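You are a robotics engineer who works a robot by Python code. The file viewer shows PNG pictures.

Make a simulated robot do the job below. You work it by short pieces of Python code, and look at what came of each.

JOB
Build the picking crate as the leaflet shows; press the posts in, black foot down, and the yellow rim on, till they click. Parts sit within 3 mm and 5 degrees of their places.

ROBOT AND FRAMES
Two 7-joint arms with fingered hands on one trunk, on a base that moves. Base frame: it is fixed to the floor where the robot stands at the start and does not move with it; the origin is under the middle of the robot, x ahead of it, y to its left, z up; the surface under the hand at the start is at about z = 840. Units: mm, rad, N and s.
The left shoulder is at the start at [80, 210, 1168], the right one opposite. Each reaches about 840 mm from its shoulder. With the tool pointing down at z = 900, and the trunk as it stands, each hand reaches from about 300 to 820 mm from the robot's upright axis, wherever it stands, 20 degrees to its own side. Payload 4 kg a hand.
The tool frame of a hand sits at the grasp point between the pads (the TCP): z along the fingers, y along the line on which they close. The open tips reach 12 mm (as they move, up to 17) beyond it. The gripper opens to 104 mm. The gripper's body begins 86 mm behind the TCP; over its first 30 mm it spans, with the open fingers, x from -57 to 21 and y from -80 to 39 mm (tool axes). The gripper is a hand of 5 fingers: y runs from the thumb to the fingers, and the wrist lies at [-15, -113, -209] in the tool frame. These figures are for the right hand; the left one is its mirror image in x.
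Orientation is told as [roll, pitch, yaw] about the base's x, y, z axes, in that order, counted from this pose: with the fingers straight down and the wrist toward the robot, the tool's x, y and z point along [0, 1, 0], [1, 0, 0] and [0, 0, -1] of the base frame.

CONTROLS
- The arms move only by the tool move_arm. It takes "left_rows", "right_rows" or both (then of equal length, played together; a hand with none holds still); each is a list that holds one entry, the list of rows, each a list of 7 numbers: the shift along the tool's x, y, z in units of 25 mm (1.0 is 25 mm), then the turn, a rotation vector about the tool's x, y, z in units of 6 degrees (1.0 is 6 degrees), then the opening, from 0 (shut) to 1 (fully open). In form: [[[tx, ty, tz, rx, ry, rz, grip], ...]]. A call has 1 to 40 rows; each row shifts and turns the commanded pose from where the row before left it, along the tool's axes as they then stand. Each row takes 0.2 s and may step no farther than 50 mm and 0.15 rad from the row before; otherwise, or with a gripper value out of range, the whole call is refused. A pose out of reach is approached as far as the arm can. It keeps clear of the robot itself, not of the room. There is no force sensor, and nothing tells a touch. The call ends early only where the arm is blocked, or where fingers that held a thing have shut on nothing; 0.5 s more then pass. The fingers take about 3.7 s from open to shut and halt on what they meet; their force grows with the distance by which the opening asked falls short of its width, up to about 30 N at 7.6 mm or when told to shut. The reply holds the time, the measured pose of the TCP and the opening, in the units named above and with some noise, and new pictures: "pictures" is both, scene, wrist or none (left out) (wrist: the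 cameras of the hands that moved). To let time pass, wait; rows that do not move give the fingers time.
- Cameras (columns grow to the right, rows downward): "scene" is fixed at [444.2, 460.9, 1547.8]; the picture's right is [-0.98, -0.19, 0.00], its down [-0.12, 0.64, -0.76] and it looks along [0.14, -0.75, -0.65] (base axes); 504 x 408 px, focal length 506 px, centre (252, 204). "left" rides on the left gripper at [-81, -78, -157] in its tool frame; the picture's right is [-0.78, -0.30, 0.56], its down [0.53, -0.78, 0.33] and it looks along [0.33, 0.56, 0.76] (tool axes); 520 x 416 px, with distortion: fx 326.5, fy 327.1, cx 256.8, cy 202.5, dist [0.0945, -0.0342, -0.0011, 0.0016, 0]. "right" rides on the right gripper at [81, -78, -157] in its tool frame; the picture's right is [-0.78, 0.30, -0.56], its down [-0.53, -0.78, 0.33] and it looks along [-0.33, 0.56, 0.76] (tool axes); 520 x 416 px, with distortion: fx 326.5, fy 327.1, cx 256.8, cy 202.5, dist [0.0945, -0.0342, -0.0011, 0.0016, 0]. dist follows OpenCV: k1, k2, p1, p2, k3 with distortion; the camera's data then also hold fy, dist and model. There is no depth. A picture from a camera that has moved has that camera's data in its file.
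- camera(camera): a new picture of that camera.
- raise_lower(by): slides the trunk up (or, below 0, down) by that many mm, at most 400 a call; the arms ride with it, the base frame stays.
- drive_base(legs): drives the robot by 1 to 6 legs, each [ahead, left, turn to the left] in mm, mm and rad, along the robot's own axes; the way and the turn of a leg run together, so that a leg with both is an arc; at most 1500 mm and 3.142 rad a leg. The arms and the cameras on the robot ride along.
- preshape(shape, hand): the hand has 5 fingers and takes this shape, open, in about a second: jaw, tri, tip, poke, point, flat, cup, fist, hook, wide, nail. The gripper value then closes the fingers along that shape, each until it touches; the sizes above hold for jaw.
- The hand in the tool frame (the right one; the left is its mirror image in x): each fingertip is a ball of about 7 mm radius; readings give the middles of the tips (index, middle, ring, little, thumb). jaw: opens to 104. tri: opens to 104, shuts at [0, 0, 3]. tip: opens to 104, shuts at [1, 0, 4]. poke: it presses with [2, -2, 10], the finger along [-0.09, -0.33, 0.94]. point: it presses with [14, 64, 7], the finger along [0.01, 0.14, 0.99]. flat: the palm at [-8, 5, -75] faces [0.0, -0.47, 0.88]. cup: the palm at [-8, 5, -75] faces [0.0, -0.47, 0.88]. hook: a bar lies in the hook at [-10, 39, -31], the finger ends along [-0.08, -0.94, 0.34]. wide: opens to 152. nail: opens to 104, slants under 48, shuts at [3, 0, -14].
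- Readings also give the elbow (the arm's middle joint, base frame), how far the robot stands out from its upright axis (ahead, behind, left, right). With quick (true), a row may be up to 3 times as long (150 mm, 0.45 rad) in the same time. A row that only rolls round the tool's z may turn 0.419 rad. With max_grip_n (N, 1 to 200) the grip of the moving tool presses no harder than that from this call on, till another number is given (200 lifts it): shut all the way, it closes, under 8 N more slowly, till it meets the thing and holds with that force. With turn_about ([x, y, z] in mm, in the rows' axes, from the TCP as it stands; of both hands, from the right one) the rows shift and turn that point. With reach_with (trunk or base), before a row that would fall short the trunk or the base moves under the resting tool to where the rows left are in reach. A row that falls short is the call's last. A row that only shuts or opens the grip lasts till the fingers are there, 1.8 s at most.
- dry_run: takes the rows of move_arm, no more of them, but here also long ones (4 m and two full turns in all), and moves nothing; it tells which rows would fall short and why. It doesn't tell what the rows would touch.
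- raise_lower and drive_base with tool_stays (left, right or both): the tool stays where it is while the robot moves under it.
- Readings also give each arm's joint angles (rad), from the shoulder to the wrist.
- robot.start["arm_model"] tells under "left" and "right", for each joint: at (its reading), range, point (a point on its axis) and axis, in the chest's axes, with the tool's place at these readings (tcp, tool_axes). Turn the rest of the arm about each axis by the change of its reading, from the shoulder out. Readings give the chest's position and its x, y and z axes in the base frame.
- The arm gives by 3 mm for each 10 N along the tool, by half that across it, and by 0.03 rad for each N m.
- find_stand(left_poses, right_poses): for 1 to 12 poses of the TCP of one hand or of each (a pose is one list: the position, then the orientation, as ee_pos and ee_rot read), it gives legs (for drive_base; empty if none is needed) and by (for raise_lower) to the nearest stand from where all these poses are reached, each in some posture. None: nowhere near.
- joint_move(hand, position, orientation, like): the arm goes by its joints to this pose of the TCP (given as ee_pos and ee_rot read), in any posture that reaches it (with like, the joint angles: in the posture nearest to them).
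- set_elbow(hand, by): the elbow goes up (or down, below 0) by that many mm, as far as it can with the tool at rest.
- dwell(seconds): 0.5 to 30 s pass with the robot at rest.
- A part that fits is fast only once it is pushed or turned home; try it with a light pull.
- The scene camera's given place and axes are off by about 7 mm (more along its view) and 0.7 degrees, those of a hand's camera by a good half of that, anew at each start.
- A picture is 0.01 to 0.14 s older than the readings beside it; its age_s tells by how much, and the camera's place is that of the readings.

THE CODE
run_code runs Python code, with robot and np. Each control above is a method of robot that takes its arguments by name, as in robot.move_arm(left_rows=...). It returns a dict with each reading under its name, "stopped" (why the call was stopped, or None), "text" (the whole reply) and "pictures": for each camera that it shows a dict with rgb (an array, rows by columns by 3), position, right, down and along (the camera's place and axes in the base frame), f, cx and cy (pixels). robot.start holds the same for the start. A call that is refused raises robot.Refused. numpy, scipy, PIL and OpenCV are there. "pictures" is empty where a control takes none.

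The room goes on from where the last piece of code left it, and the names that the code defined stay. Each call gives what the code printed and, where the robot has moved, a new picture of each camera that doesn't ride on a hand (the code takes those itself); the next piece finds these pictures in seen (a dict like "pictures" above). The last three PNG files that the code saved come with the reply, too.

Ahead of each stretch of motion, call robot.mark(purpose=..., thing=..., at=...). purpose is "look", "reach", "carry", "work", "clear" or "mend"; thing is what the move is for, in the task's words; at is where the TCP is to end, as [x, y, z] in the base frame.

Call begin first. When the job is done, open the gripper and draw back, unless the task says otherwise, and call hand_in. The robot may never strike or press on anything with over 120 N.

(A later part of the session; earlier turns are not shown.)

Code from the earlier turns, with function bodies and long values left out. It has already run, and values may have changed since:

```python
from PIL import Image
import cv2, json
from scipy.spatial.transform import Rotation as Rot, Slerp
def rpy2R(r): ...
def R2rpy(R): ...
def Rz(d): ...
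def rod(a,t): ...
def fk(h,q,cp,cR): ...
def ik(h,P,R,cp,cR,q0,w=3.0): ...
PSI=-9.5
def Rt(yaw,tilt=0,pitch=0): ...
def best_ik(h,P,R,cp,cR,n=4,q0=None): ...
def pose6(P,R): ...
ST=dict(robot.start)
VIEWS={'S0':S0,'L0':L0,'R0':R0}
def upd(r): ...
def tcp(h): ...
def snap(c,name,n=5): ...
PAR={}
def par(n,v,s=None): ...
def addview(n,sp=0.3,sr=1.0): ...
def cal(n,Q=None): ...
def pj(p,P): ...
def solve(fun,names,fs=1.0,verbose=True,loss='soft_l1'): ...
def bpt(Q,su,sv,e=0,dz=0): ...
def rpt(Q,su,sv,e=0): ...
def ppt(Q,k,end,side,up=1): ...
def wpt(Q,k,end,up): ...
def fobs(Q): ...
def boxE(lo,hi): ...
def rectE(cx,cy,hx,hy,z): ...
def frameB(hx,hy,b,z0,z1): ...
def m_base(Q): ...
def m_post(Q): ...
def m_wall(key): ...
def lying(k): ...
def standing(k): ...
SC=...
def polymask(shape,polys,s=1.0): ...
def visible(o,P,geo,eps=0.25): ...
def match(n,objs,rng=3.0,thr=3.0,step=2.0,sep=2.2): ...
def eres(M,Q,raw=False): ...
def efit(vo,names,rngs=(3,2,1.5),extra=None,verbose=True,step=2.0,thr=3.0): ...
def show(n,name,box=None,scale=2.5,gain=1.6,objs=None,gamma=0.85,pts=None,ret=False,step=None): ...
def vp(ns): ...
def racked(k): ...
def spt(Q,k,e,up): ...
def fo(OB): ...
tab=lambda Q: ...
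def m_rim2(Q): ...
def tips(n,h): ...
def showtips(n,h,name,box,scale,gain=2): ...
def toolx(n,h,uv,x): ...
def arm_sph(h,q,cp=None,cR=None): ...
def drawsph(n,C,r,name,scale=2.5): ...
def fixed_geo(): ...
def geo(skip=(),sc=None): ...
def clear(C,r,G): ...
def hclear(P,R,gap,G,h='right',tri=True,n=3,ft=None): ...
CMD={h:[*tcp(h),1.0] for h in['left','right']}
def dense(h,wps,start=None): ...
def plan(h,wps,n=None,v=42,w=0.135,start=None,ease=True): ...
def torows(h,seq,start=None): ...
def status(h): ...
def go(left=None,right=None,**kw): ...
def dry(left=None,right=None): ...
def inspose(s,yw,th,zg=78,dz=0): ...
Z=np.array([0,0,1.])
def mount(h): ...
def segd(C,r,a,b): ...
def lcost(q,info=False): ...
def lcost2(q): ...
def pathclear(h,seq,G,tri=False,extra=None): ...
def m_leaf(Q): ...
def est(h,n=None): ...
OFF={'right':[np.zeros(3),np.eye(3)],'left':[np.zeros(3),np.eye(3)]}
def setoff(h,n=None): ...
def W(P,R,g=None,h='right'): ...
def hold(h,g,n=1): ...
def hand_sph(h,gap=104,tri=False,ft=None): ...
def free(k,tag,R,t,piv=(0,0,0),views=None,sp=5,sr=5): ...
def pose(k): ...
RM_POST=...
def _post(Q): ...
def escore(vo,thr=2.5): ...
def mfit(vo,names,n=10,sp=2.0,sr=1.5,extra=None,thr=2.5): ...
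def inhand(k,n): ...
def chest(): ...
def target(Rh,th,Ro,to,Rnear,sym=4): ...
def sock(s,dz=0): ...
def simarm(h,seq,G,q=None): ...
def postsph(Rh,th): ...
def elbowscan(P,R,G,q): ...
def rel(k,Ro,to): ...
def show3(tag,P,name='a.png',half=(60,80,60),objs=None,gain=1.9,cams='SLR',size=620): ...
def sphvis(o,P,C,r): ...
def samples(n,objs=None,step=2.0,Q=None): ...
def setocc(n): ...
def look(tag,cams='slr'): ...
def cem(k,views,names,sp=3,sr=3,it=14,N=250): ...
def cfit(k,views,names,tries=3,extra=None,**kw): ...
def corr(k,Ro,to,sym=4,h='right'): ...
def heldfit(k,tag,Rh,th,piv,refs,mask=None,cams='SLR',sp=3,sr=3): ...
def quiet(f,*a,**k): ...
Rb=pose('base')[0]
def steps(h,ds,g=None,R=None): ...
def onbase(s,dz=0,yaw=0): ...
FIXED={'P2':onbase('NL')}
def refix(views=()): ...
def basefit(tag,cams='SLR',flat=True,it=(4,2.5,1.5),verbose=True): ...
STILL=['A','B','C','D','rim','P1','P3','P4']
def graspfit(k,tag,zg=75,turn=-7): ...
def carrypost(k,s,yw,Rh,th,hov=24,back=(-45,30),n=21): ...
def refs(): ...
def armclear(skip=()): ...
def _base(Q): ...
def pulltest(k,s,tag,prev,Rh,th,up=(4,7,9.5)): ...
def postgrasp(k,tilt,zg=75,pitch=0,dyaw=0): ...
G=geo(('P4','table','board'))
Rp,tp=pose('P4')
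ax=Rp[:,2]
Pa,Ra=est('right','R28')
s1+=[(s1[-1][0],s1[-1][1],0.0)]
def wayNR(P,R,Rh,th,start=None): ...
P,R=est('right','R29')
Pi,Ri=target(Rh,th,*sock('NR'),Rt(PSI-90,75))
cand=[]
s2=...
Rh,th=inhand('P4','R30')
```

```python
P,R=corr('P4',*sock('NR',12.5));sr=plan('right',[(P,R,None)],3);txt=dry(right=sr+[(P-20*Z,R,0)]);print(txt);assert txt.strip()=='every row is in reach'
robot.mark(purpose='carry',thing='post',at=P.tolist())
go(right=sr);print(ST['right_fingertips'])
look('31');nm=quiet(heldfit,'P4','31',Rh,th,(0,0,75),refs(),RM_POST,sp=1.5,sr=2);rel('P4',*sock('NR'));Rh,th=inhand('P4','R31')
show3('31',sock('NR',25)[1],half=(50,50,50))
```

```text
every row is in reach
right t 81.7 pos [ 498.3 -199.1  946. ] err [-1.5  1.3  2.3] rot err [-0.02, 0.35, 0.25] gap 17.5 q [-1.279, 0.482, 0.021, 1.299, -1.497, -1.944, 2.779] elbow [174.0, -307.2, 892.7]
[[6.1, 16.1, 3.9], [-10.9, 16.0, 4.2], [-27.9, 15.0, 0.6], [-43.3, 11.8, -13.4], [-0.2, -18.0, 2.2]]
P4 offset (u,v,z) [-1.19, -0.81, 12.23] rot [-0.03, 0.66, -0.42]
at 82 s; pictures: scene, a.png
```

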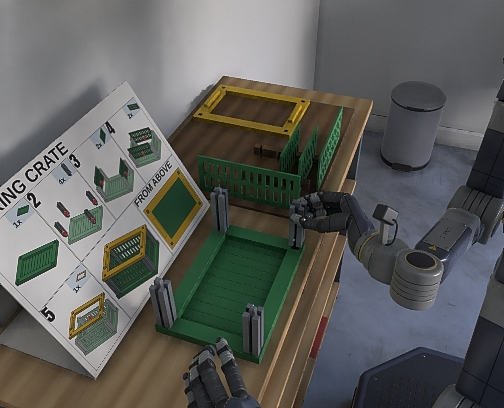

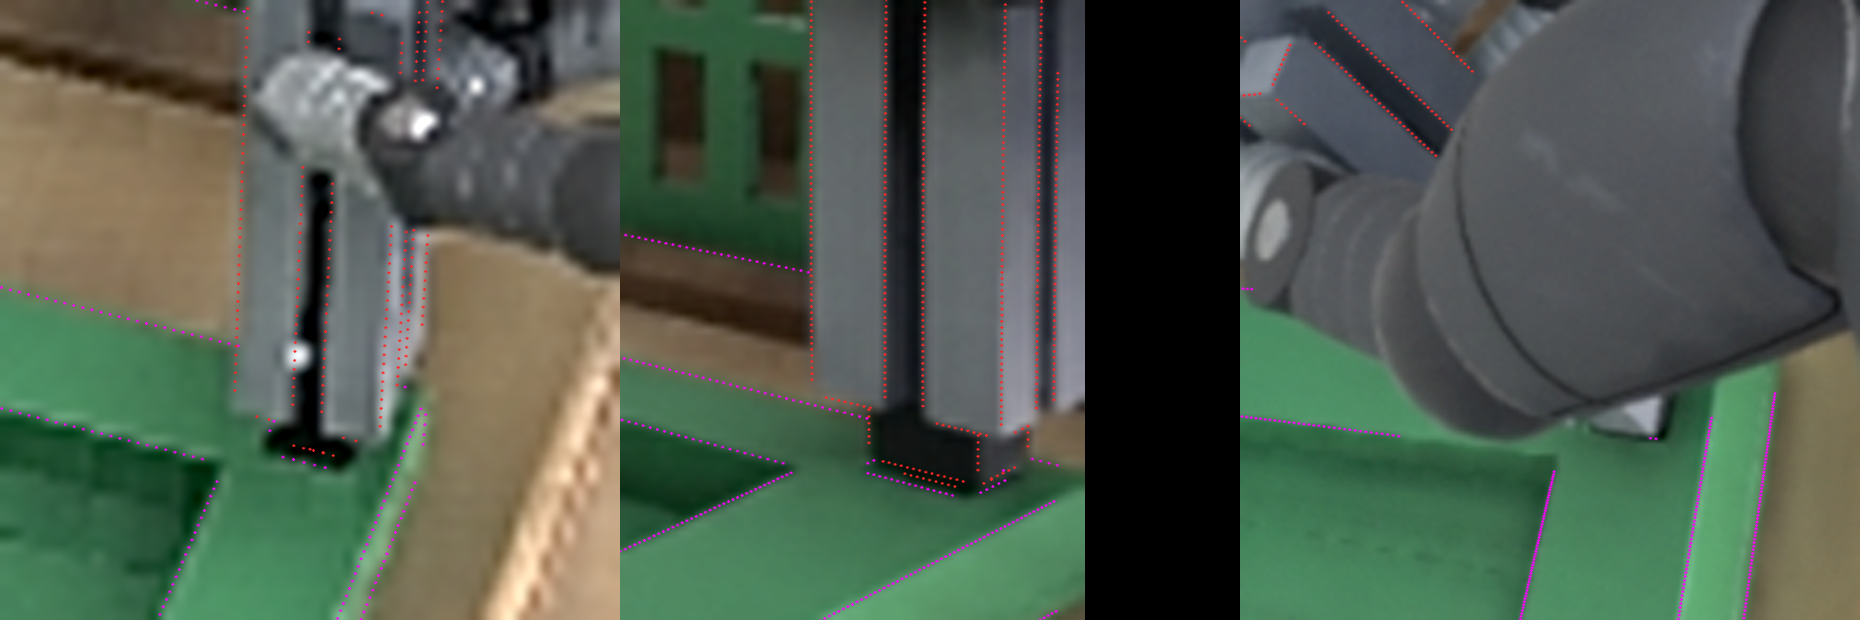

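```python
sr=steps('right',[Rb@[0.9,.7,0]-z*Z for z in(1,4,7.5,11,13.5,15.5,17.5,19)])
robot.mark(purpose='work',thing='post',at=(CMD['right'][0]-19*Z).tolist())
go(right=sr);print(ST['right_fingertips'])
look('32');quiet(basefit,'32');nm=quiet(heldfit,'P4','32',Rh,th,(0,0,75),refs(),RM_POST,sp=2.5,sr=2);rel('P4',*sock('NR'));Rh2,th2=inhand('P4','R32');print(th,th2)
show3('32',sock('NR',45)[1],half=(70,70,70))
```

```text
right t 83.5 pos [ 497.7 -198.1  932.8] err [-3.1  1.8  8.1] rot err [0.04, -0.7, 0.14] gap 17.0 q [-1.333, 0.475, 0.105, 1.253, -1.522, -1.911, 2.843] elbow [171.0, -307.7, 889.0]
[[6.4, 16.0, 4.6], [-10.9, 16.0, 4.2], [-27.9, 15.0, 0.6], [-43.3, 11.8, -13.4], [0.5, -16.8, 2.6]]
P4 offset (u,v,z) [0.29, -0.97, 0.04] rot [-0.57, -0.16, -0.38]
[-73.5  -5.6  20.9] [-72.2  -4.3  21.1]
at 83 s; pictures: scene, a.png
```

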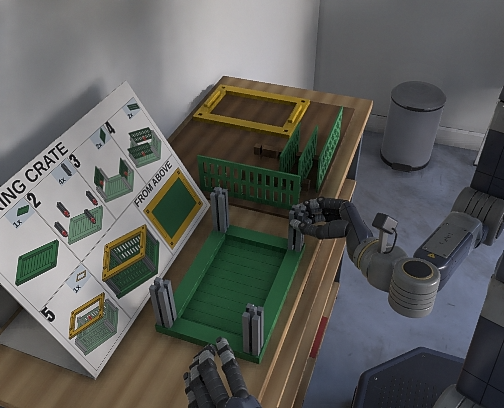

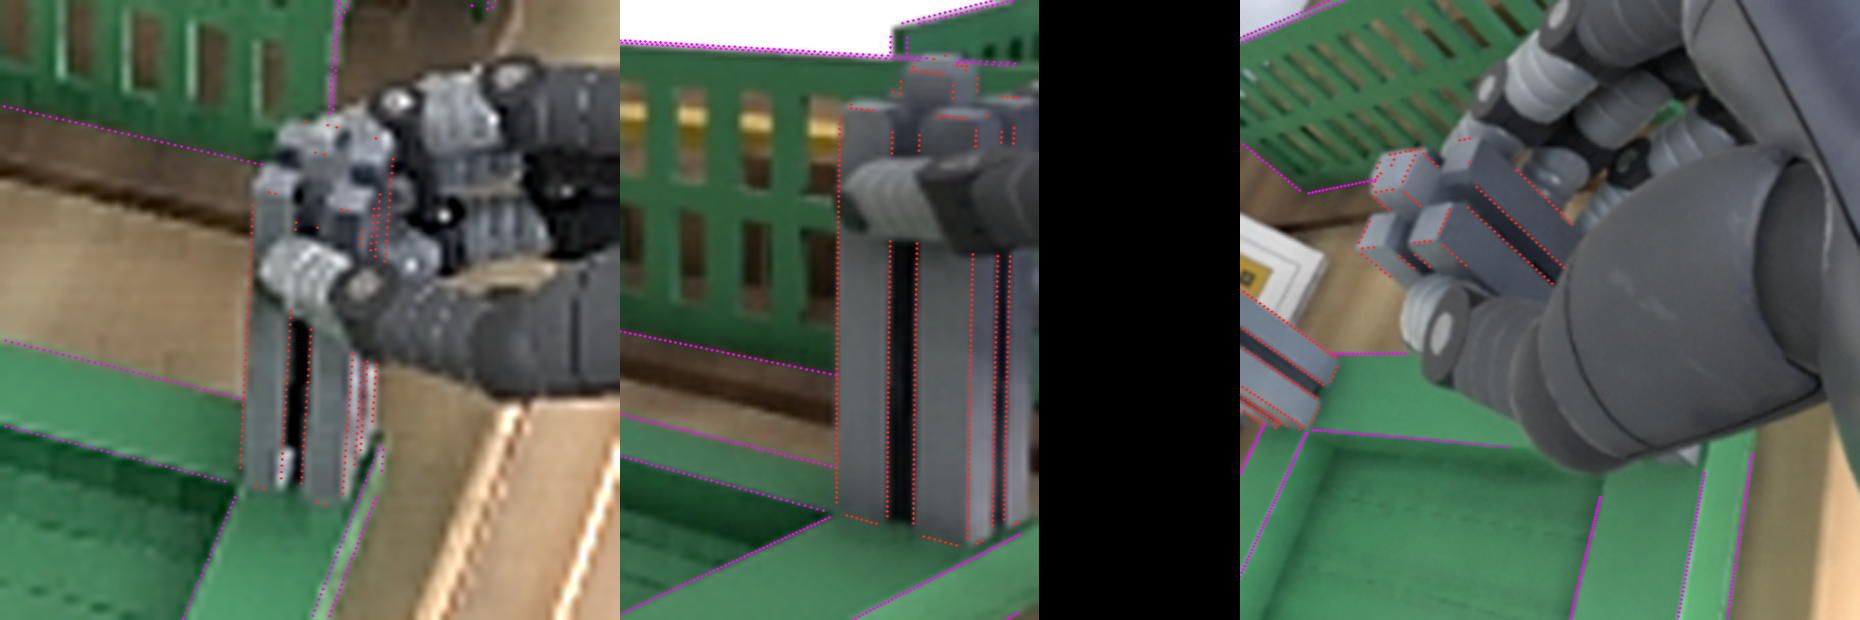

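```python
pulltest('P4','NR','33','32',Rh2,th2,up=(4,8,10.5))
```

```text
right t 84.3 pos [ 499.9 -197.9  936.5] err [-0.9  2.   1.3] rot err [0.18, -0.2, 0.34] gap 15.6 q [-1.33, 0.478, 0.099, 1.274, -1.522, -1.913, 2.813] elbow [169.3, -306.0, 893.4]
corner lift 2.84
P4 offset (u,v,z) [0.24, -0.42, 0.06] rot [-0.3, -0.15, -0.21]
post lift 2.85
at 84 s; pictures: scene, a.png, b.png
```

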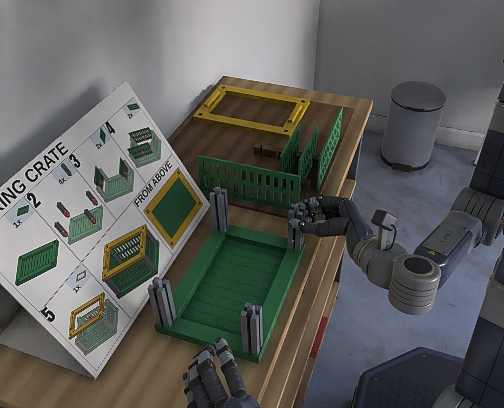

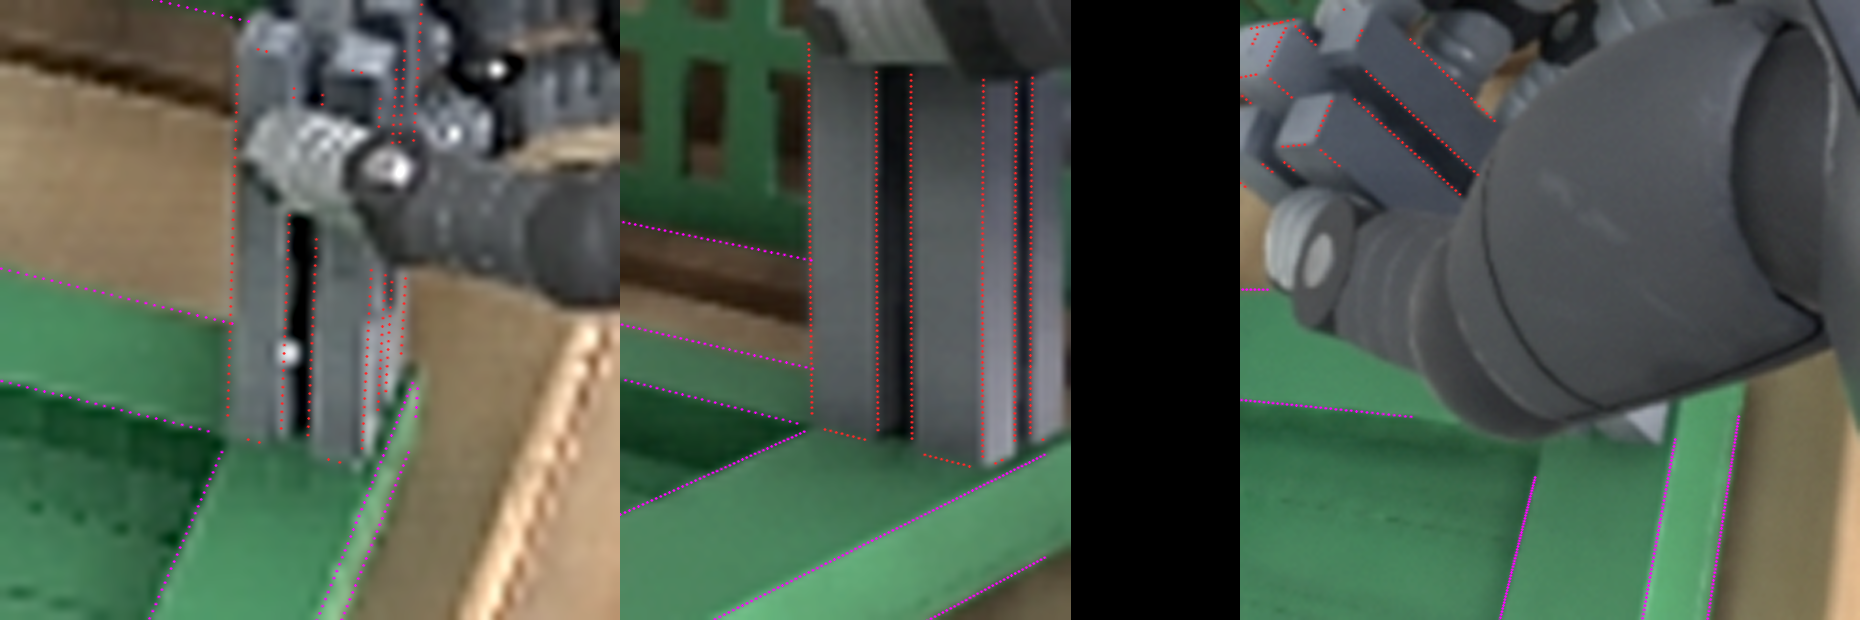

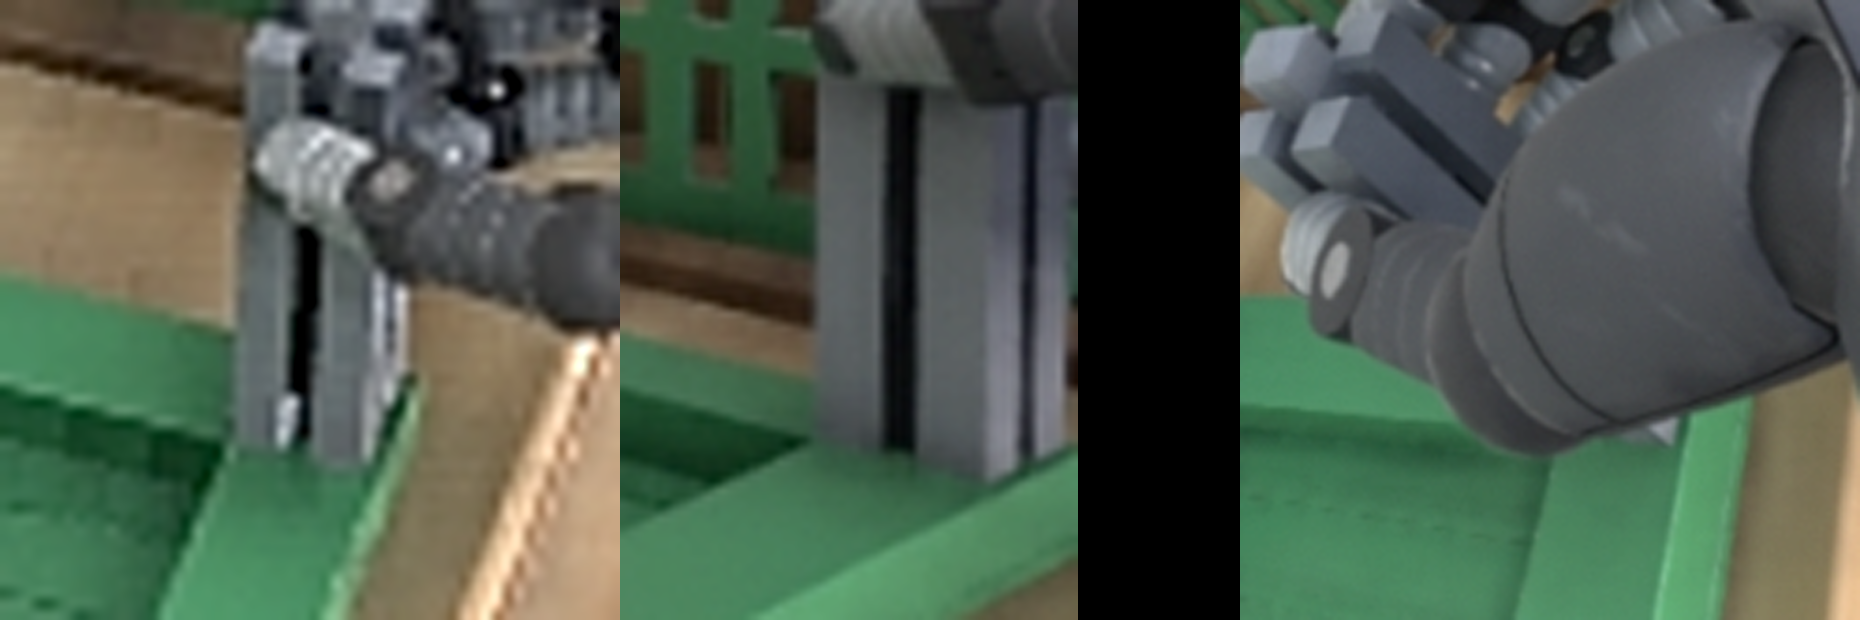

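```python
FIXED['P4']=onbase('NR');refix()
def rectify(n,k,L,s=5,side=None):
    p=cal(n);R,t=VIEWS[n]['sc'][k][1](PAR);sg=np.sign((p['position']-t)@R[:,1])
    X,Zz=np.meshgrid(np.arange(-L/2-8,L/2+8,1/s),np.arange(98,-8,-1/s));P=np.stack([X,np.full_like(X,2*sg),Zz],-1).reshape(-1,3)@R.T+t
    uv=pj(p,P).reshape(*X.shape,2).astype(np.float32);im=cv2.remap(p['rgb'],uv[...,0],uv[...,1],cv2.INTER_CUBIC);im=(np.clip(im/255*1.7,0,1)**.8*255).astype(np.uint8)
    for x in range(-110,111,10):
        c=int((x+L/2+8)*s);cv2.line(im,(c,0),(c,8),(255,255,0),1);cv2.putText(im,str(x),(c-10,20),0,0.35,(255,255,0),1)
        for z in range(0,91,10): cv2.circle(im,(c,int((98-z)*s)),1,(255,255,0),-1)
    for z in range(0,91,10): cv2.putText(im,str(z),(2,int((98-z)*s)+3),0,0.4,(255,255,0),1)
    return im
Image.fromarray(np.vstack([rectify('L2','A',217),rectify('R20','A',217)])).save('a.png')
Image.fromarray(np.vstack([np.hstack([rectify('R0','C',137),rectify('R0','D',137)]),np.hstack([rectify('R27','D',137),rectify('R1','D',137)])])).save('b.png')
```

```text
at 84 s; pictures: a.png, b.png
```

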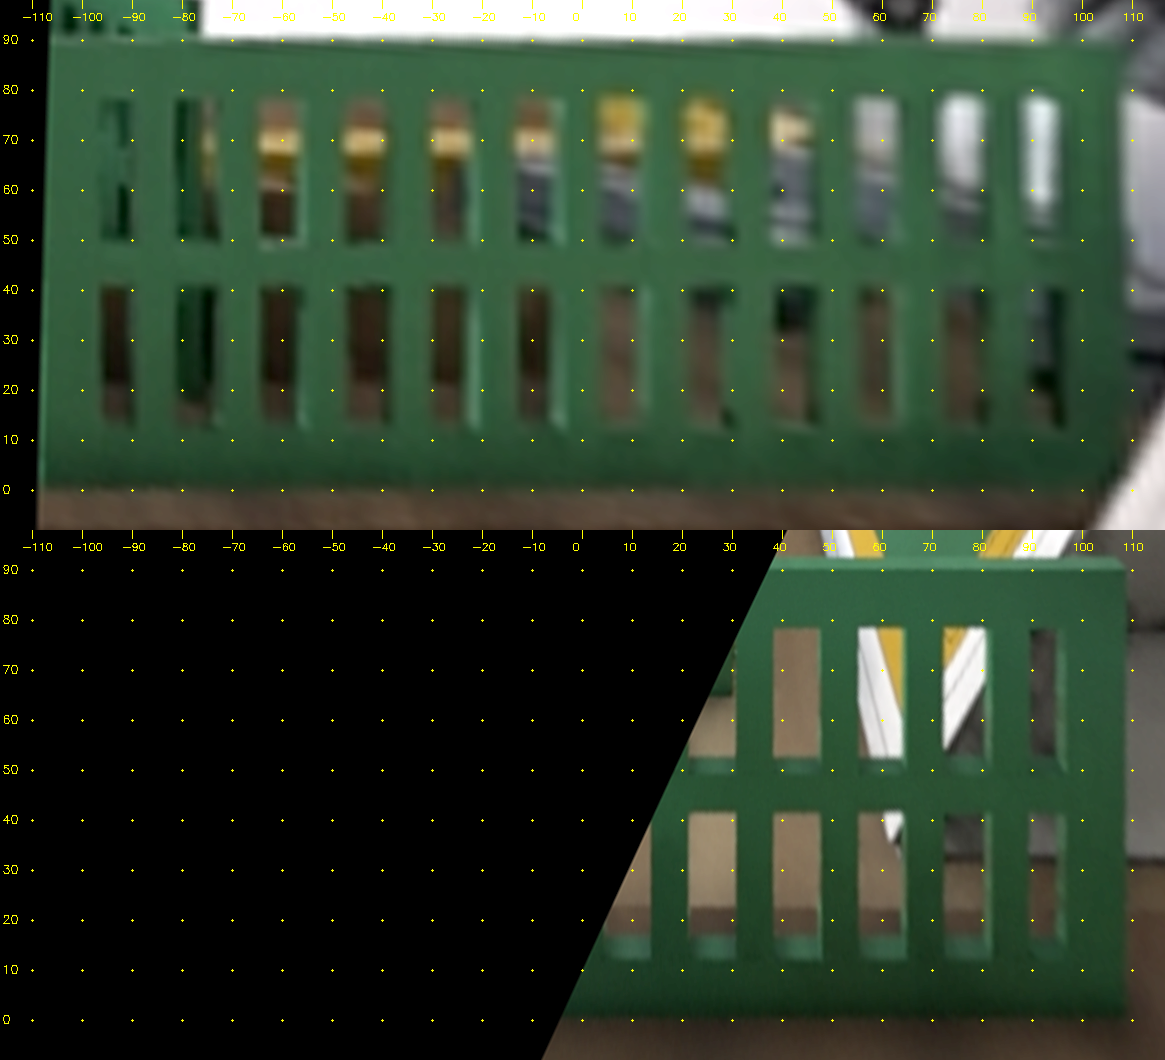

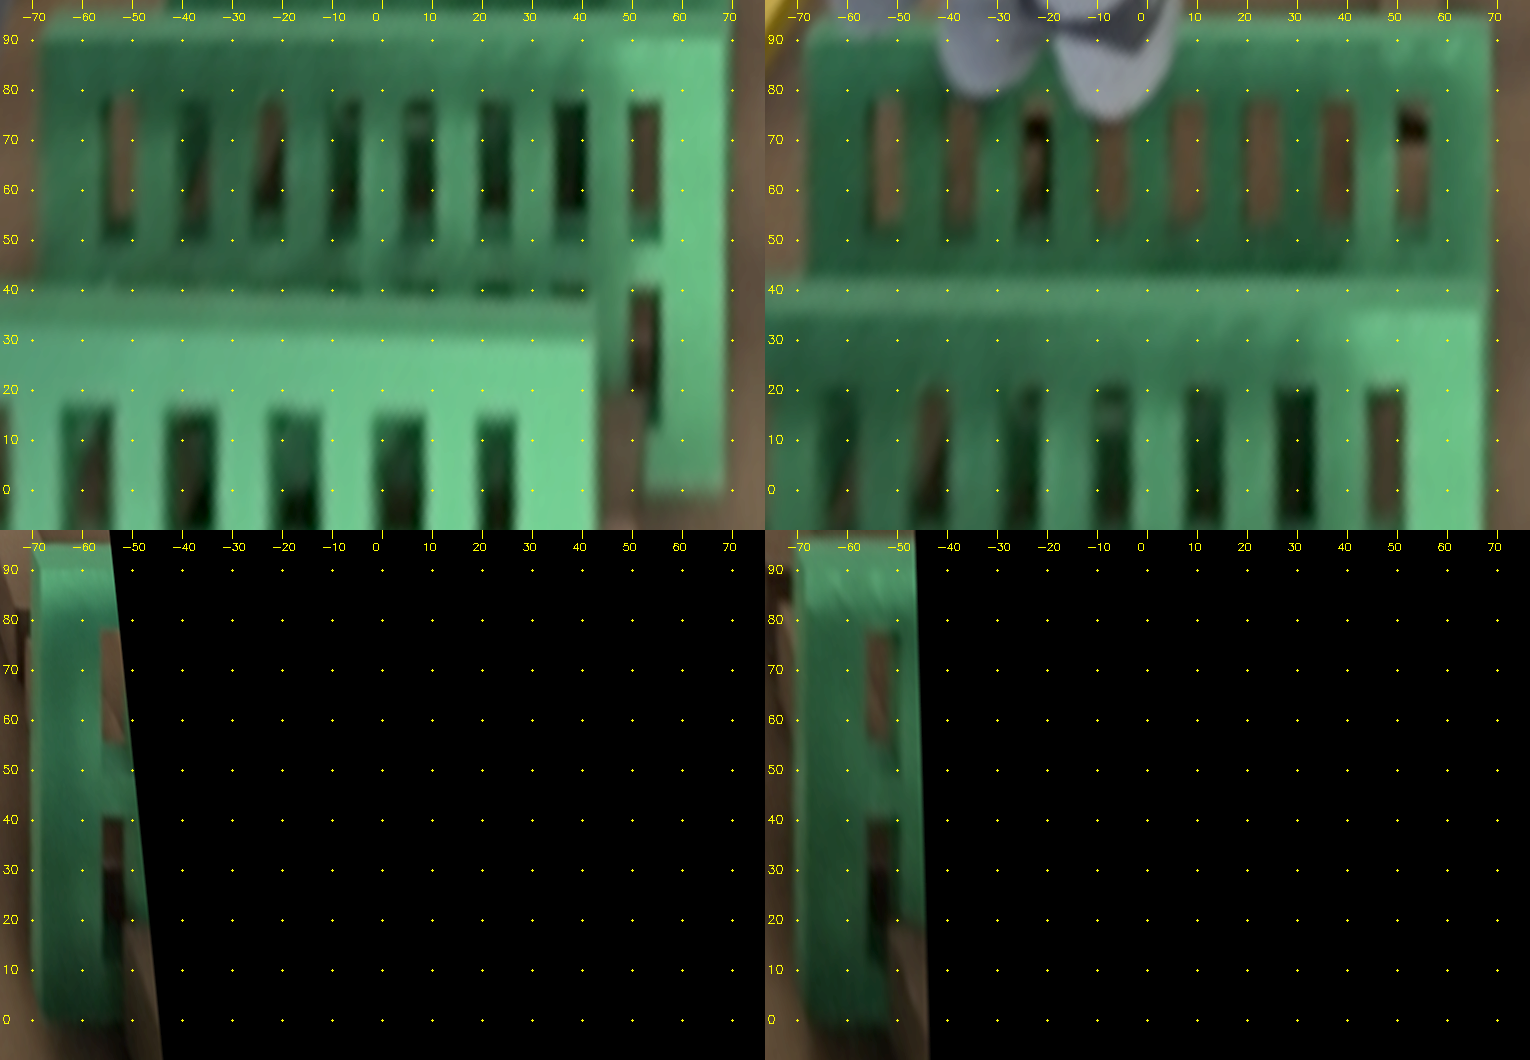

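```python
from functools import lru_cache
@lru_cache(maxsize=64)
def _wall(L,H,t,n,pitch,bar):
    E=boxE((-L/2,-t/2,0),(L/2,t/2,H));xs=[(i-(n-2)/2)*pitch for i in range(n-1)]
    e=[-L/2+12]+[v for x in xs for v in(x-bar/2,x+bar/2)]+[L/2-12];rows=[(12,H/2-4),(H/2+4,H-12)]
    for a,b in zip(e[::2],e[1::2]):
        for z0,z1 in rows:
            for y in(-t/2,t/2):
                c=[(a,y,z0),(b,y,z0),(b,y,z1),(a,y,z1)];E+=[(c[i],c[(i+1)%4]) for i in range(4)]
    e2=[-L/2]+e+[L/2]
    B=[((a,-t/2,0),(b,t/2,H)) for a,b in zip(e2[::2],e2[1::2])]+[((-L/2,-t/2,a),(L/2,t/2,b)) for a,b in[(0,12),(H/2-4,H/2+4),(H-12,H)]]
    return np.array(E,float),B
def m_long2(Q): return _wall(Q['LL'],Q['LH'],Q['wt'],12,Q['Lp'],Q['Lb'])
def m_short2(Q): return _wall(Q['SL'],Q['LH'],Q['wt'],8,Q['Sp'],Q['Sb'])
par('Lp',17.15,.5);par('Lb',7,1);par('Sp',15.2,.5);par('Sb',7.3,1)
for sc in [SC]+[v['sc'] for v in VIEWS.values()]:
    for k in'ABCD': sc[k]=(m_long2 if k in'AB' else m_short2,sc[k][1])
efit({'R0':['A','B','C','D'],'R20':['A'],'L2':['A'],'R29':['B'],'R22':['A','C','D'],'R30':['A','B','C']},['Lp','Lb','Sp','Sb'],(2,1.5))
def wallgrasp(k,dx=0,depth=3.5):
    R,t=pose(k);Rg=Rt(np.degrees(np.arctan2(R[1,0],R[0,0]))+(90 if k=='A' else -90));return t+(PAR['LH']-depth)*Z+Rg[:,0]*dx,Rg
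WS={'L':((0,1),0),'R':((0,-1),0),'F':((1,0),90),'N':((-1,0),90)}
def slot(s,dz=0): (a,b),yw=WS[s];R,t=pose('base');return R@Rz(yw),t+R@[a*75,b*115,dz]
def wallsph(k,Rh,th):
    L=PAR['LL' if k in'AB' else 'SL'];P=np.array([[x,0,z] for x in np.linspace(-L/2+2,L/2-2,15) for z in(2,30,60,88)]);return P@Rh.T+th,np.full(len(P),2.)
P,R=wallgrasp('D');print(P,hclear(P,R,24,geo(),tri=False))
Pa,Ra=CMD['right'][0]-3*Z+OFF['right'][0],CMD['right'][1];st_=[CMD['right'][0]-3*Z,CMD['right'][1],46/104]
Ph=slot('L',87+100)[1];RhL=Rt(PSI+90)
rest=[W(P,R,0),W(P+125*Z,R,0),W((600,-220,1075),Rt(40),0),W(Ph+20*Z,RhL,0),W(Ph-100*Z,RhL,0)];cand=[]
for mids in [[((560,-300,1060),Rt(-40,50))],[((580,-260,1060),Rt(-45,65)),((610,-380,1050),Rt(0,25))],[((600,-260,1060),Rt(-45,65)),((640,-380,1050),Rt(10,20))]]:
    wr=[W(Pa+Rb@[-15,0,62],Ra)]+[W(*m) for m in mids]+[W(P+70*Z,R,24),W(P+32*Z,R,24)]
    sr=plan('right',wr,18,start=st_);cand.append(sr);print(len(sr),dry(right=sr+rest),pathclear('right',sr,geo())[:3],simarm('right',sr,geo()))
```

```text
Lp=17.1±0.0 Lb=7.8±0.0 Sp=15.1±0.0 Sb=8.5±0.1
R0:A n=127 0.12 | R0:B n=401 0.20 | R0:C n=246 0.17 | R0:D n=109 0.17 | R20:A n=687 0.21 | L2:A n=217 0.11 | R29:B n=973 0.23 | R22:A n=273 0.14 | R22:C n=77 0.10 | R22:D n=103 0.18 | R30:A n=269 0.19 | R30:B n=411 0.18 | R30:C n=163 0.18
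[ 546.6 -432.6  935.3] [('C', (5, 68)), ('D', (9, 69)), ('B', (36, 66))]
20 every row is in reach [('P4', (8, 0, 69)), ('D', (20, 19, 69)), ('C', (23, 19, 69))] ((96, 'table', 16, 6), array([-0.5,  0.7,  0.5,  1.9, -0.3, -1.9, -0.2]), array([ 288.8, -341.1,  928.5]))
23 every row is in reach [('P4', (8, 0, 69)), ('D', (20, 22, 69)), ('C', (23, 22, 69))] ((60, 'B', 17, 6), array([ 0.3,  0.7, -0.5,  1.9,  0.2, -1.9,  0.3]), array([ 279.7, -499.5,  926.5]))
24 every row is in reach [('P4', (8, 0, 69)), ('D', (20, 23, 69)), ('C', (23, 23, 69))] ((54, 'B', 17, 6), array([ 0.3,  0.7, -0.5,  1.9,  0.2, -1.9,  0.3]), array([ 279.7, -500. ,  926.7]))
at 84 s; pictures: scene
```

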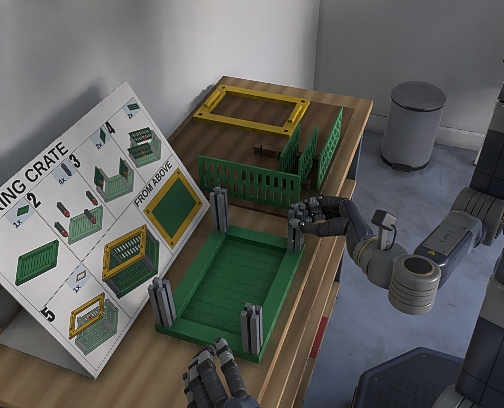

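```python
P,R=wallgrasp('C');print(P,hclear(P,R,20,geo(),tri=False))
rest=[W(P,R,0),W(P+110*Z,R,0),W((590,-240,1075),Rt(35),0),W(Ph+20*Z,RhL,0),W(Ph-100*Z,RhL,0)];cand=[]
for mids in [[((550,-310,1060),Rt(-35,48))],[((570,-270,1060),Rt(-45,62)),((580,-390,1045),Rt(-3,25))]]:
    wr=[W(Pa+Rb@[-15,0,62],Ra)]+[W(*m) for m in mids]+[W(P+70*Z,R,20),W(P+32*Z,R,20)]
    sr=plan('right',wr,18,start=st_);cand.append(sr);print(len(sr),dry(right=sr+rest),pathclear('right',sr,geo())[:4],simarm('right',sr,geo()))
```

```text
[ 506.8 -425.8  935.3] [('B', (2, 68)), ('C', (8, 69)), ('D', (8, 23))]
20 every row is in reach [('P4', (8, 0, 69)), ('C', (19, 19, 69)), ('B', (21, 19, 69)), ('D', (22, 19, 25))] ((104, 'table', 13, 6), array([-0.9,  0.8,  0.9,  2.1, -0.6, -1.8, -0.5]), array([ 270.6, -261.6,  955.5]))
22 every row is in reach [('P4', (8, 0, 69)), ('C', (19, 21, 69)), ('B', (21, 21, 69)), ('D', (22, 21, 25))] ((69, 'B', 16, 6), array([ 0.7,  0.8, -0.9,  2.1,  0.5, -1.9,  0.7]), array([ 257.8, -580.9,  957.7]))
at 84 s; pictures: scene
```

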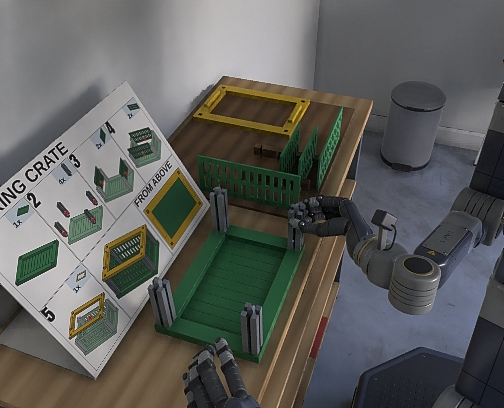

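```python
P,R=wallgrasp('D',depth=3)
wr=[W(Pa+Rb@[-15,0,62],Ra),W((570,-270,1060),Rt(-45,62)),W((595,-385,1045),Rt(-3,25),24),W(P+70*Z,R,17),W(P+28*Z,R,17)]
sr=plan('right',wr,18,start=st_);rest=[W(P,R,0),W(P+125*Z,R,0),W((600,-220,1075),Rt(40),0),W(Ph+20*Z,RhL,0),W(Ph-100*Z,RhL,0)]
txt=dry(right=sr+rest);print(len(sr),txt,pathclear('right',sr,geo())[:4],simarm('right',sr,geo()));assert txt.strip()=='every row is in reach'
robot.mark(purpose='clear',thing='post',at=st_[0].tolist())
go(right=steps('right',[-3*Z])+steps('right',[-3*Z],46))
robot.mark(purpose='reach',thing='short wall',at=(P+28*Z).tolist())
go(right=sr);print(ST['right_fingertips']);look('34');basefit('34');print(pose('base')[1]);setoff('right','R34')
show('R34','a.png',scale=2.5);show('L34','b.png',scale=2)
```

```text
22 every row is in reach [('P4', (8, 0, 69)), ('D', (15, 21, 69)), ('C', (23, 21, 69)), ('B', (54, 21, 68))] ((66, 'B', 16, 6), array([ 0.3,  0.7, -0.5,  1.9,  0.2, -1.9,  0.3]), array([ 277.2, -496.4,  923.8]))
right t 86.0 pos [ 499.  -197.9  935.5] err [-1.8  2.   3.3] rot err [0.08, -0.07, 0.1] gap 42.7 q [-1.33, 0.476, 0.101, 1.265, -1.518, -1.915, 2.824] elbow [168.8, -307.2, 892.1]
right t 90.9 pos [ 549.4 -434.6  963.9] err [0.8 0.5 2.4] rot err [0.18, 0.05, 0.02] gap 16.2 q [0.318, 0.702, -0.545, 1.932, 0.225, -1.895, 0.368] elbow [279.5, -511.4, 930.1]
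[[5.9, 15.1, 3.9], [-10.8, 15.7, 4.0], [-26.7, 15.5, 0.4], [-41.6, 17.9, -12.1], [0.0, -15.7, 3.0]]
base_34t0=0.6±0.1 base_34t1=-0.1±0.1 base_34r2=0.0±0.0
S34:base n=322 0.16 | S34:rim n=243 0.14 | S34:P1 n=59 0.16 | S34:P2 n=68 0.14 | S34:P3 n=91 0.13 | S34:P4 n=57 0.17 | S34:A n=135 0.20 | S34:C n=18 0.21 | S34:D n=14 0.26 | L34:base n=538 0.14 | L34:rim n=45 0.17 | L34:P1 n=140 0.14 | L34:P2 n=356 0.09 | L34:P3 n=172 0.13 | L34:P4 n=193 0.10 | L34:A n=121 0.13 | L34:D n=5 0.10 | R34:rim n=44 0.35 | R34:A n=489 0.20 | R34:B n=27 0.24 | R34:C n=427 0.14 | R34:D n=234 0.29
[594.7 -95.8 857.3]
off [-0.2  1.   2.5] [0.19, 0.09, -0.0]
at 91 s; pictures: scene, a.png, b.png
```

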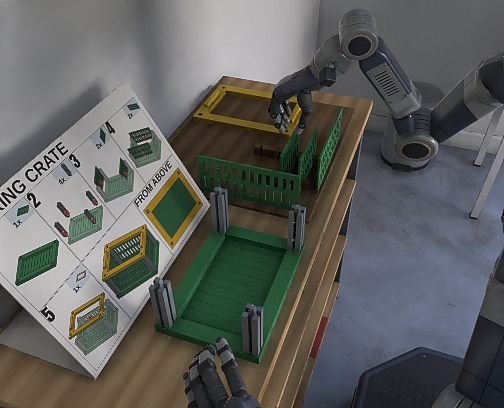

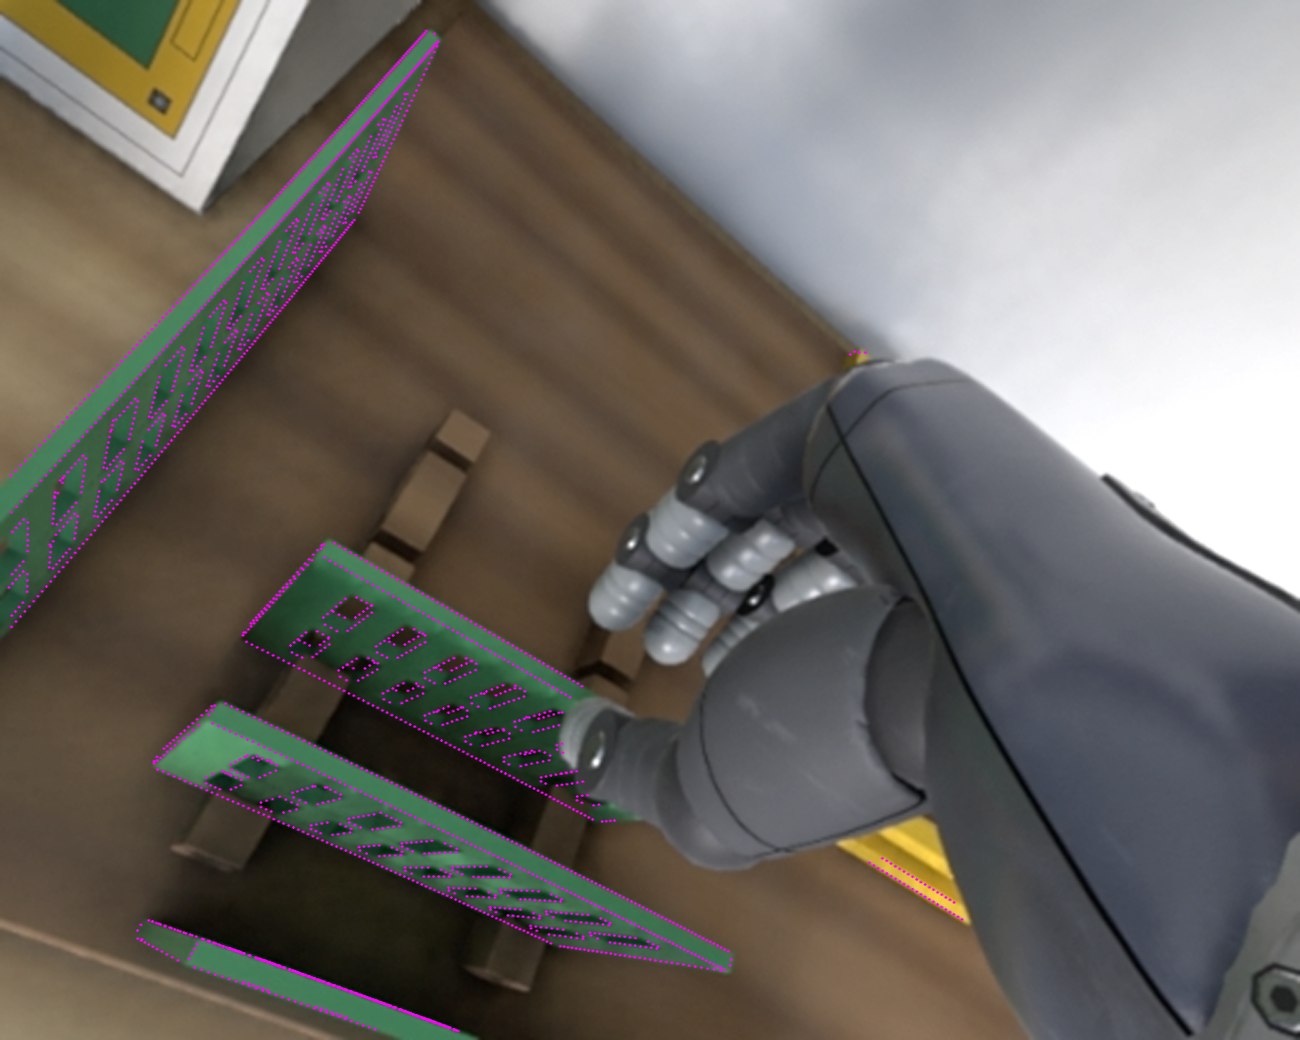

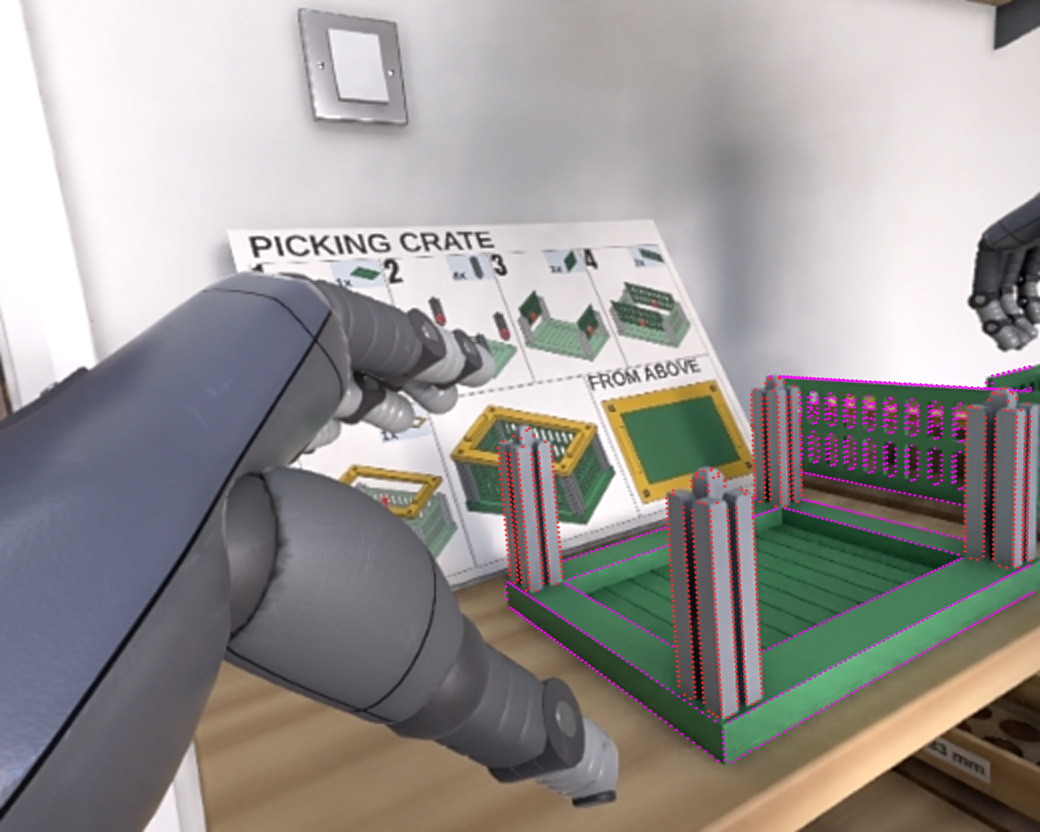

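```python
P,R=wallgrasp('D',depth=3.2)
sr=plan('right',[W(P,R,17)],v=14);sr+=[(sr[-1][0],sr[-1][1],0.0)]
robot.mark(purpose='reach',thing='short wall',at=P.tolist())
r=go(right=sr,max_grip_n=10);print(ST['right_fingertips'])
look('35');STILL.remove('D')
def wallgfit(k,tag):
    efit({'R'+tag:refs()},vp(['R'+tag]),(4,2.5,1.5));nm=free(k,tag,*pose(k),(0,0,85),sp=2,sr=3);cfit(k,['R'+tag,'S'+tag],nm,sp=1.2,sr=1.5)
    Rh,th=inhand(k,'R'+tag);print(Rh.round(3).tolist(),th+Rh@[0,0,90]);setoff('right','R'+tag);return Rh,th
Rh,th=wallgfit('D','35');show('R35','a.png',(60,170,380,400),4)
Pn,Rn=est('right','R34') if False else (np.array(VIEWS['S34']['st']['right_ee_pos']),rpy2R(VIEWS['S34']['st']['right_ee_rot']))
show('S34','b.png',(265,90,325,140),14,2.0,objs=[],pts=np.array([[0,y,z] for y in(0,-15,-30) for z in(3,-7)])@Rn.T+Pn)
```

```text
right t 93.3 pos [ 544.8 -431.   934.8] err [-2.1  2.6  1.7] rot err [0.05, -0.06, 0.27] gap 0.2 q [0.34, 0.599, -0.583, 1.943, 0.166, -1.805, 0.344] elbow [253.8, -504.6, 911.1]
[[6.6, 6.4, 4.0], [-10.1, 6.2, 4.8], [-28.6, 6.0, 0.7], [-42.6, 2.8, -11.8], [-0.1, -7.7, 3.5]]

R35:rim n=19 0.20 | R35:A n=511 0.20 | R35:B n=54 0.10 | R35:C n=570 0.17
cem [63, 63, 63]
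D_35t0=-0.1±0.4 D_35t1=-0.8±0.3 D_35t2=5.1±0.8 D_35r0=-0.9±0.3 D_35r1=-1.3±0.2 D_35r2=-1.5±0.2
R35:D n=225 0.34 | S35:D n=16 0.37
[[0.999, 0.031, 0.009], [0.032, -0.999, -0.025], [0.009, 0.025, -1.0]] [-2.   1.3 -8.6]
off [-1.6  2.5  1.9] [-0.02, -0.02, 0.27]
at 93 s; pictures: scene, a.png, b.png
```

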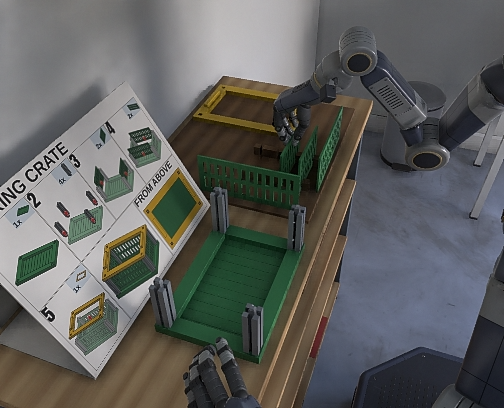

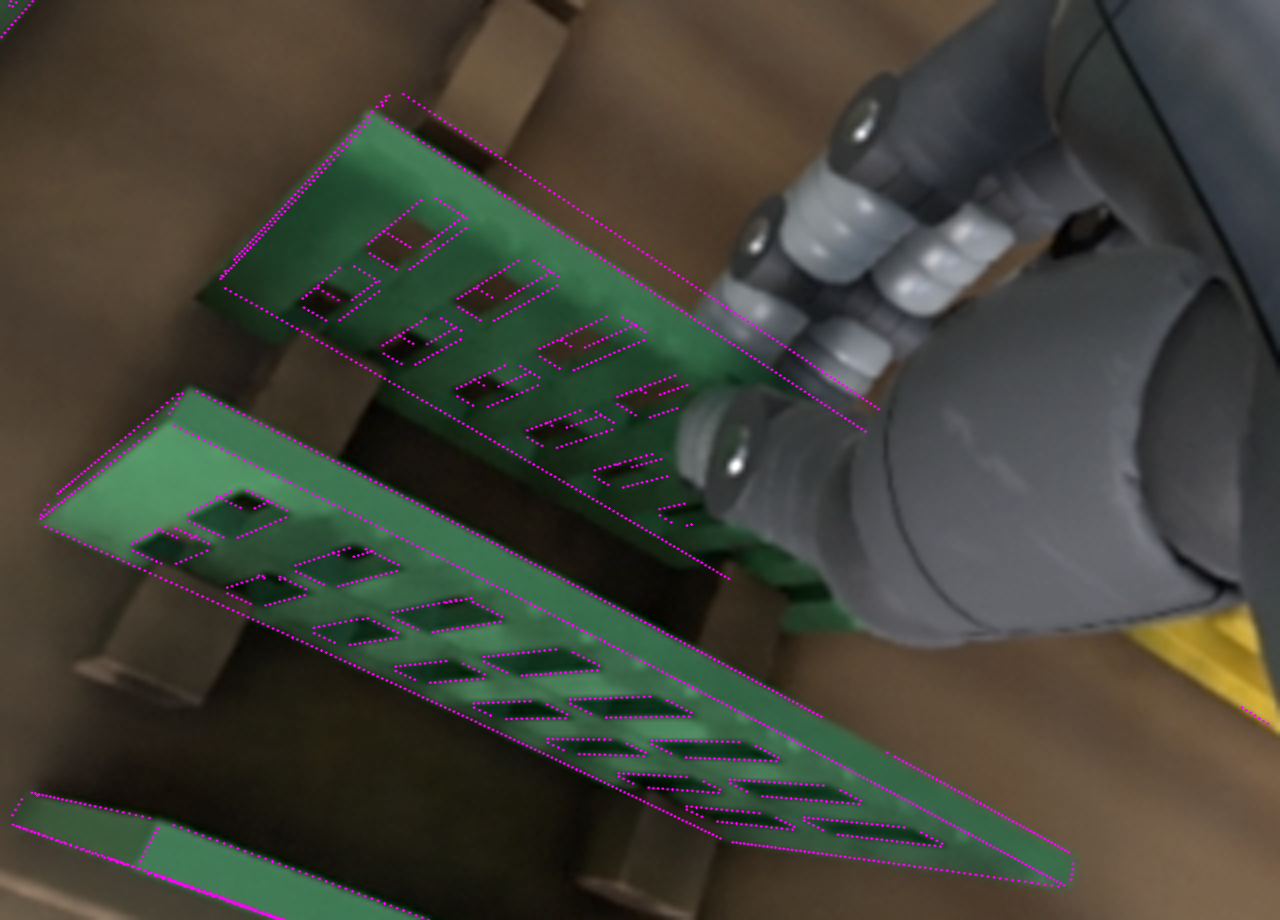

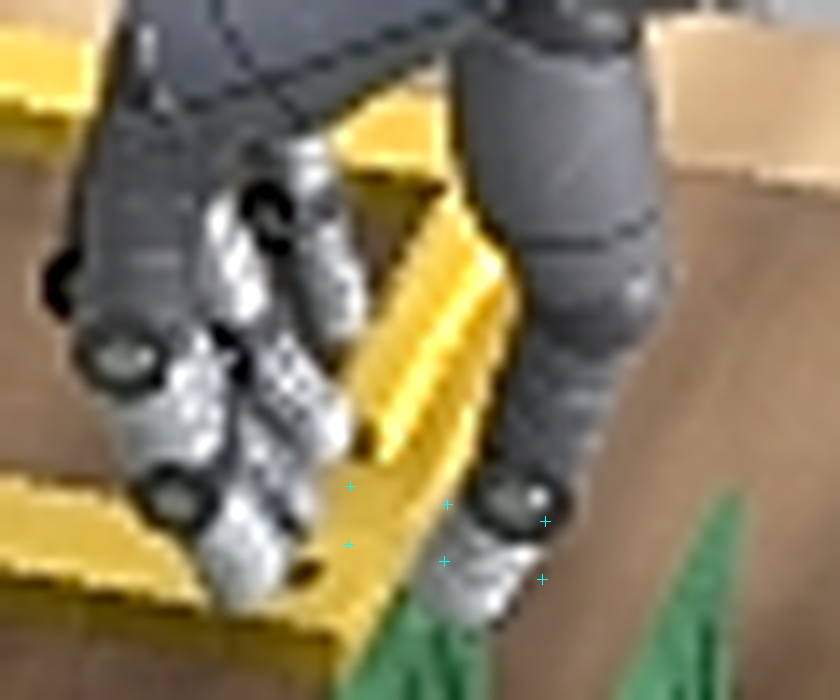

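```python
def wallgfit(k,tag,p0):
    efit({'R'+tag:refs()},vp(['R'+tag]),(4,2.5,1.5),verbose=False);nm=free(k,tag,*p0,(0,0,0),sp=1,sr=1.5);nm=[nm[i] for i in(0,1,3,4,5)]
    efit({'R'+tag:[k],'S'+tag:[k]},nm,(4,2.5,1.5))
    Rh,th=inhand(k,'R'+tag);print(Rh.round(3).tolist(),th+Rh@[0,0,90]);setoff('right','R'+tag);return Rh,th
Rh,th=wallgfit('D','35',VIEWS['R34']['sc']['D'][1](PAR));show('R35','c.png',(60,170,380,400),3)
def carrywall(k,s,Rh,th,yaw,hov=108,n=20,lift=128):
    P,R=CMD['right'][0]+OFF['right'][0],OFF['right'][1]@CMD['right'][1];Pi,Ri=target(Rh,th,*slot(s),Rt(yaw),2);sl_=Slerp([0,1],Rot.from_matrix([R,Ri]))
    s0=steps('right',[z*Z for z in(5,15,32)])
    wr=[W(P+(lift-22)*Z,R),W(P+(Pi-P)*[.15,.15,0]+(lift+5)*Z,sl_(0.12).as_matrix()),W(Pi+(P-Pi)*[.06,.06,0]+130*Z,sl_(0.97).as_matrix()),W(Pi+hov*Z,Ri)]
    sr=s0+plan('right',wr,n-3,start=s0[-1]);G=geo((k,));txt=dry(right=sr+[W(Pi-3*Z,Ri,0)]);print(len(sr),txt,np.degrees(R2rpy(Ri)))
    print(pathclear('right',sr[3:],G,extra=wallsph(k,Rh,th)));print(simarm('right',sr+[W(Pi,Ri,0)],G),hclear(Pi,Ri,20,G,tri=False));return sr,Pi,Ri,txt.strip()=='every row is in reach'
sr,Pi,Ri,ok=carrywall('D','L',Rh,th,PSI+90)
```

```text
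D_35t0=-0.1±0.1 D_35t1=-0.2±0.3 D_35r0=-0.4±0.3 D_35r1=-0.6±0.1 D_35r2=-0.8±0.2
R35:D n=233 0.29 | S35:D n=15 0.54
[[1.0, 0.019, 0.001], [0.019, -1.0, -0.012], [0.001, 0.012, -1.0]] [-1.   0.3 -3.5]
off [-1.6  2.5  1.9] [-0.02, -0.02, 0.27]
20 every row is in reach [ 0.1  0.7 82.1]
[('P3', (6, 16, 70)), ('P2', (9, 16, 126)), ('rack', (26, 0, 118)), ('P1', (32, 9, 70)), ('C', (37, 0, 71))]
((78, 'B', 5, 6), array([-0.6,  1.4, -0.9,  0.3,  1.4, -1.2, -0.8]), array([ 397.4, -304.1, 1117. ])) [('P3', (17, 58)), ('P2', (49, 24)), ('base', (76, 36))]
at 93 s; pictures: scene, c.png
```

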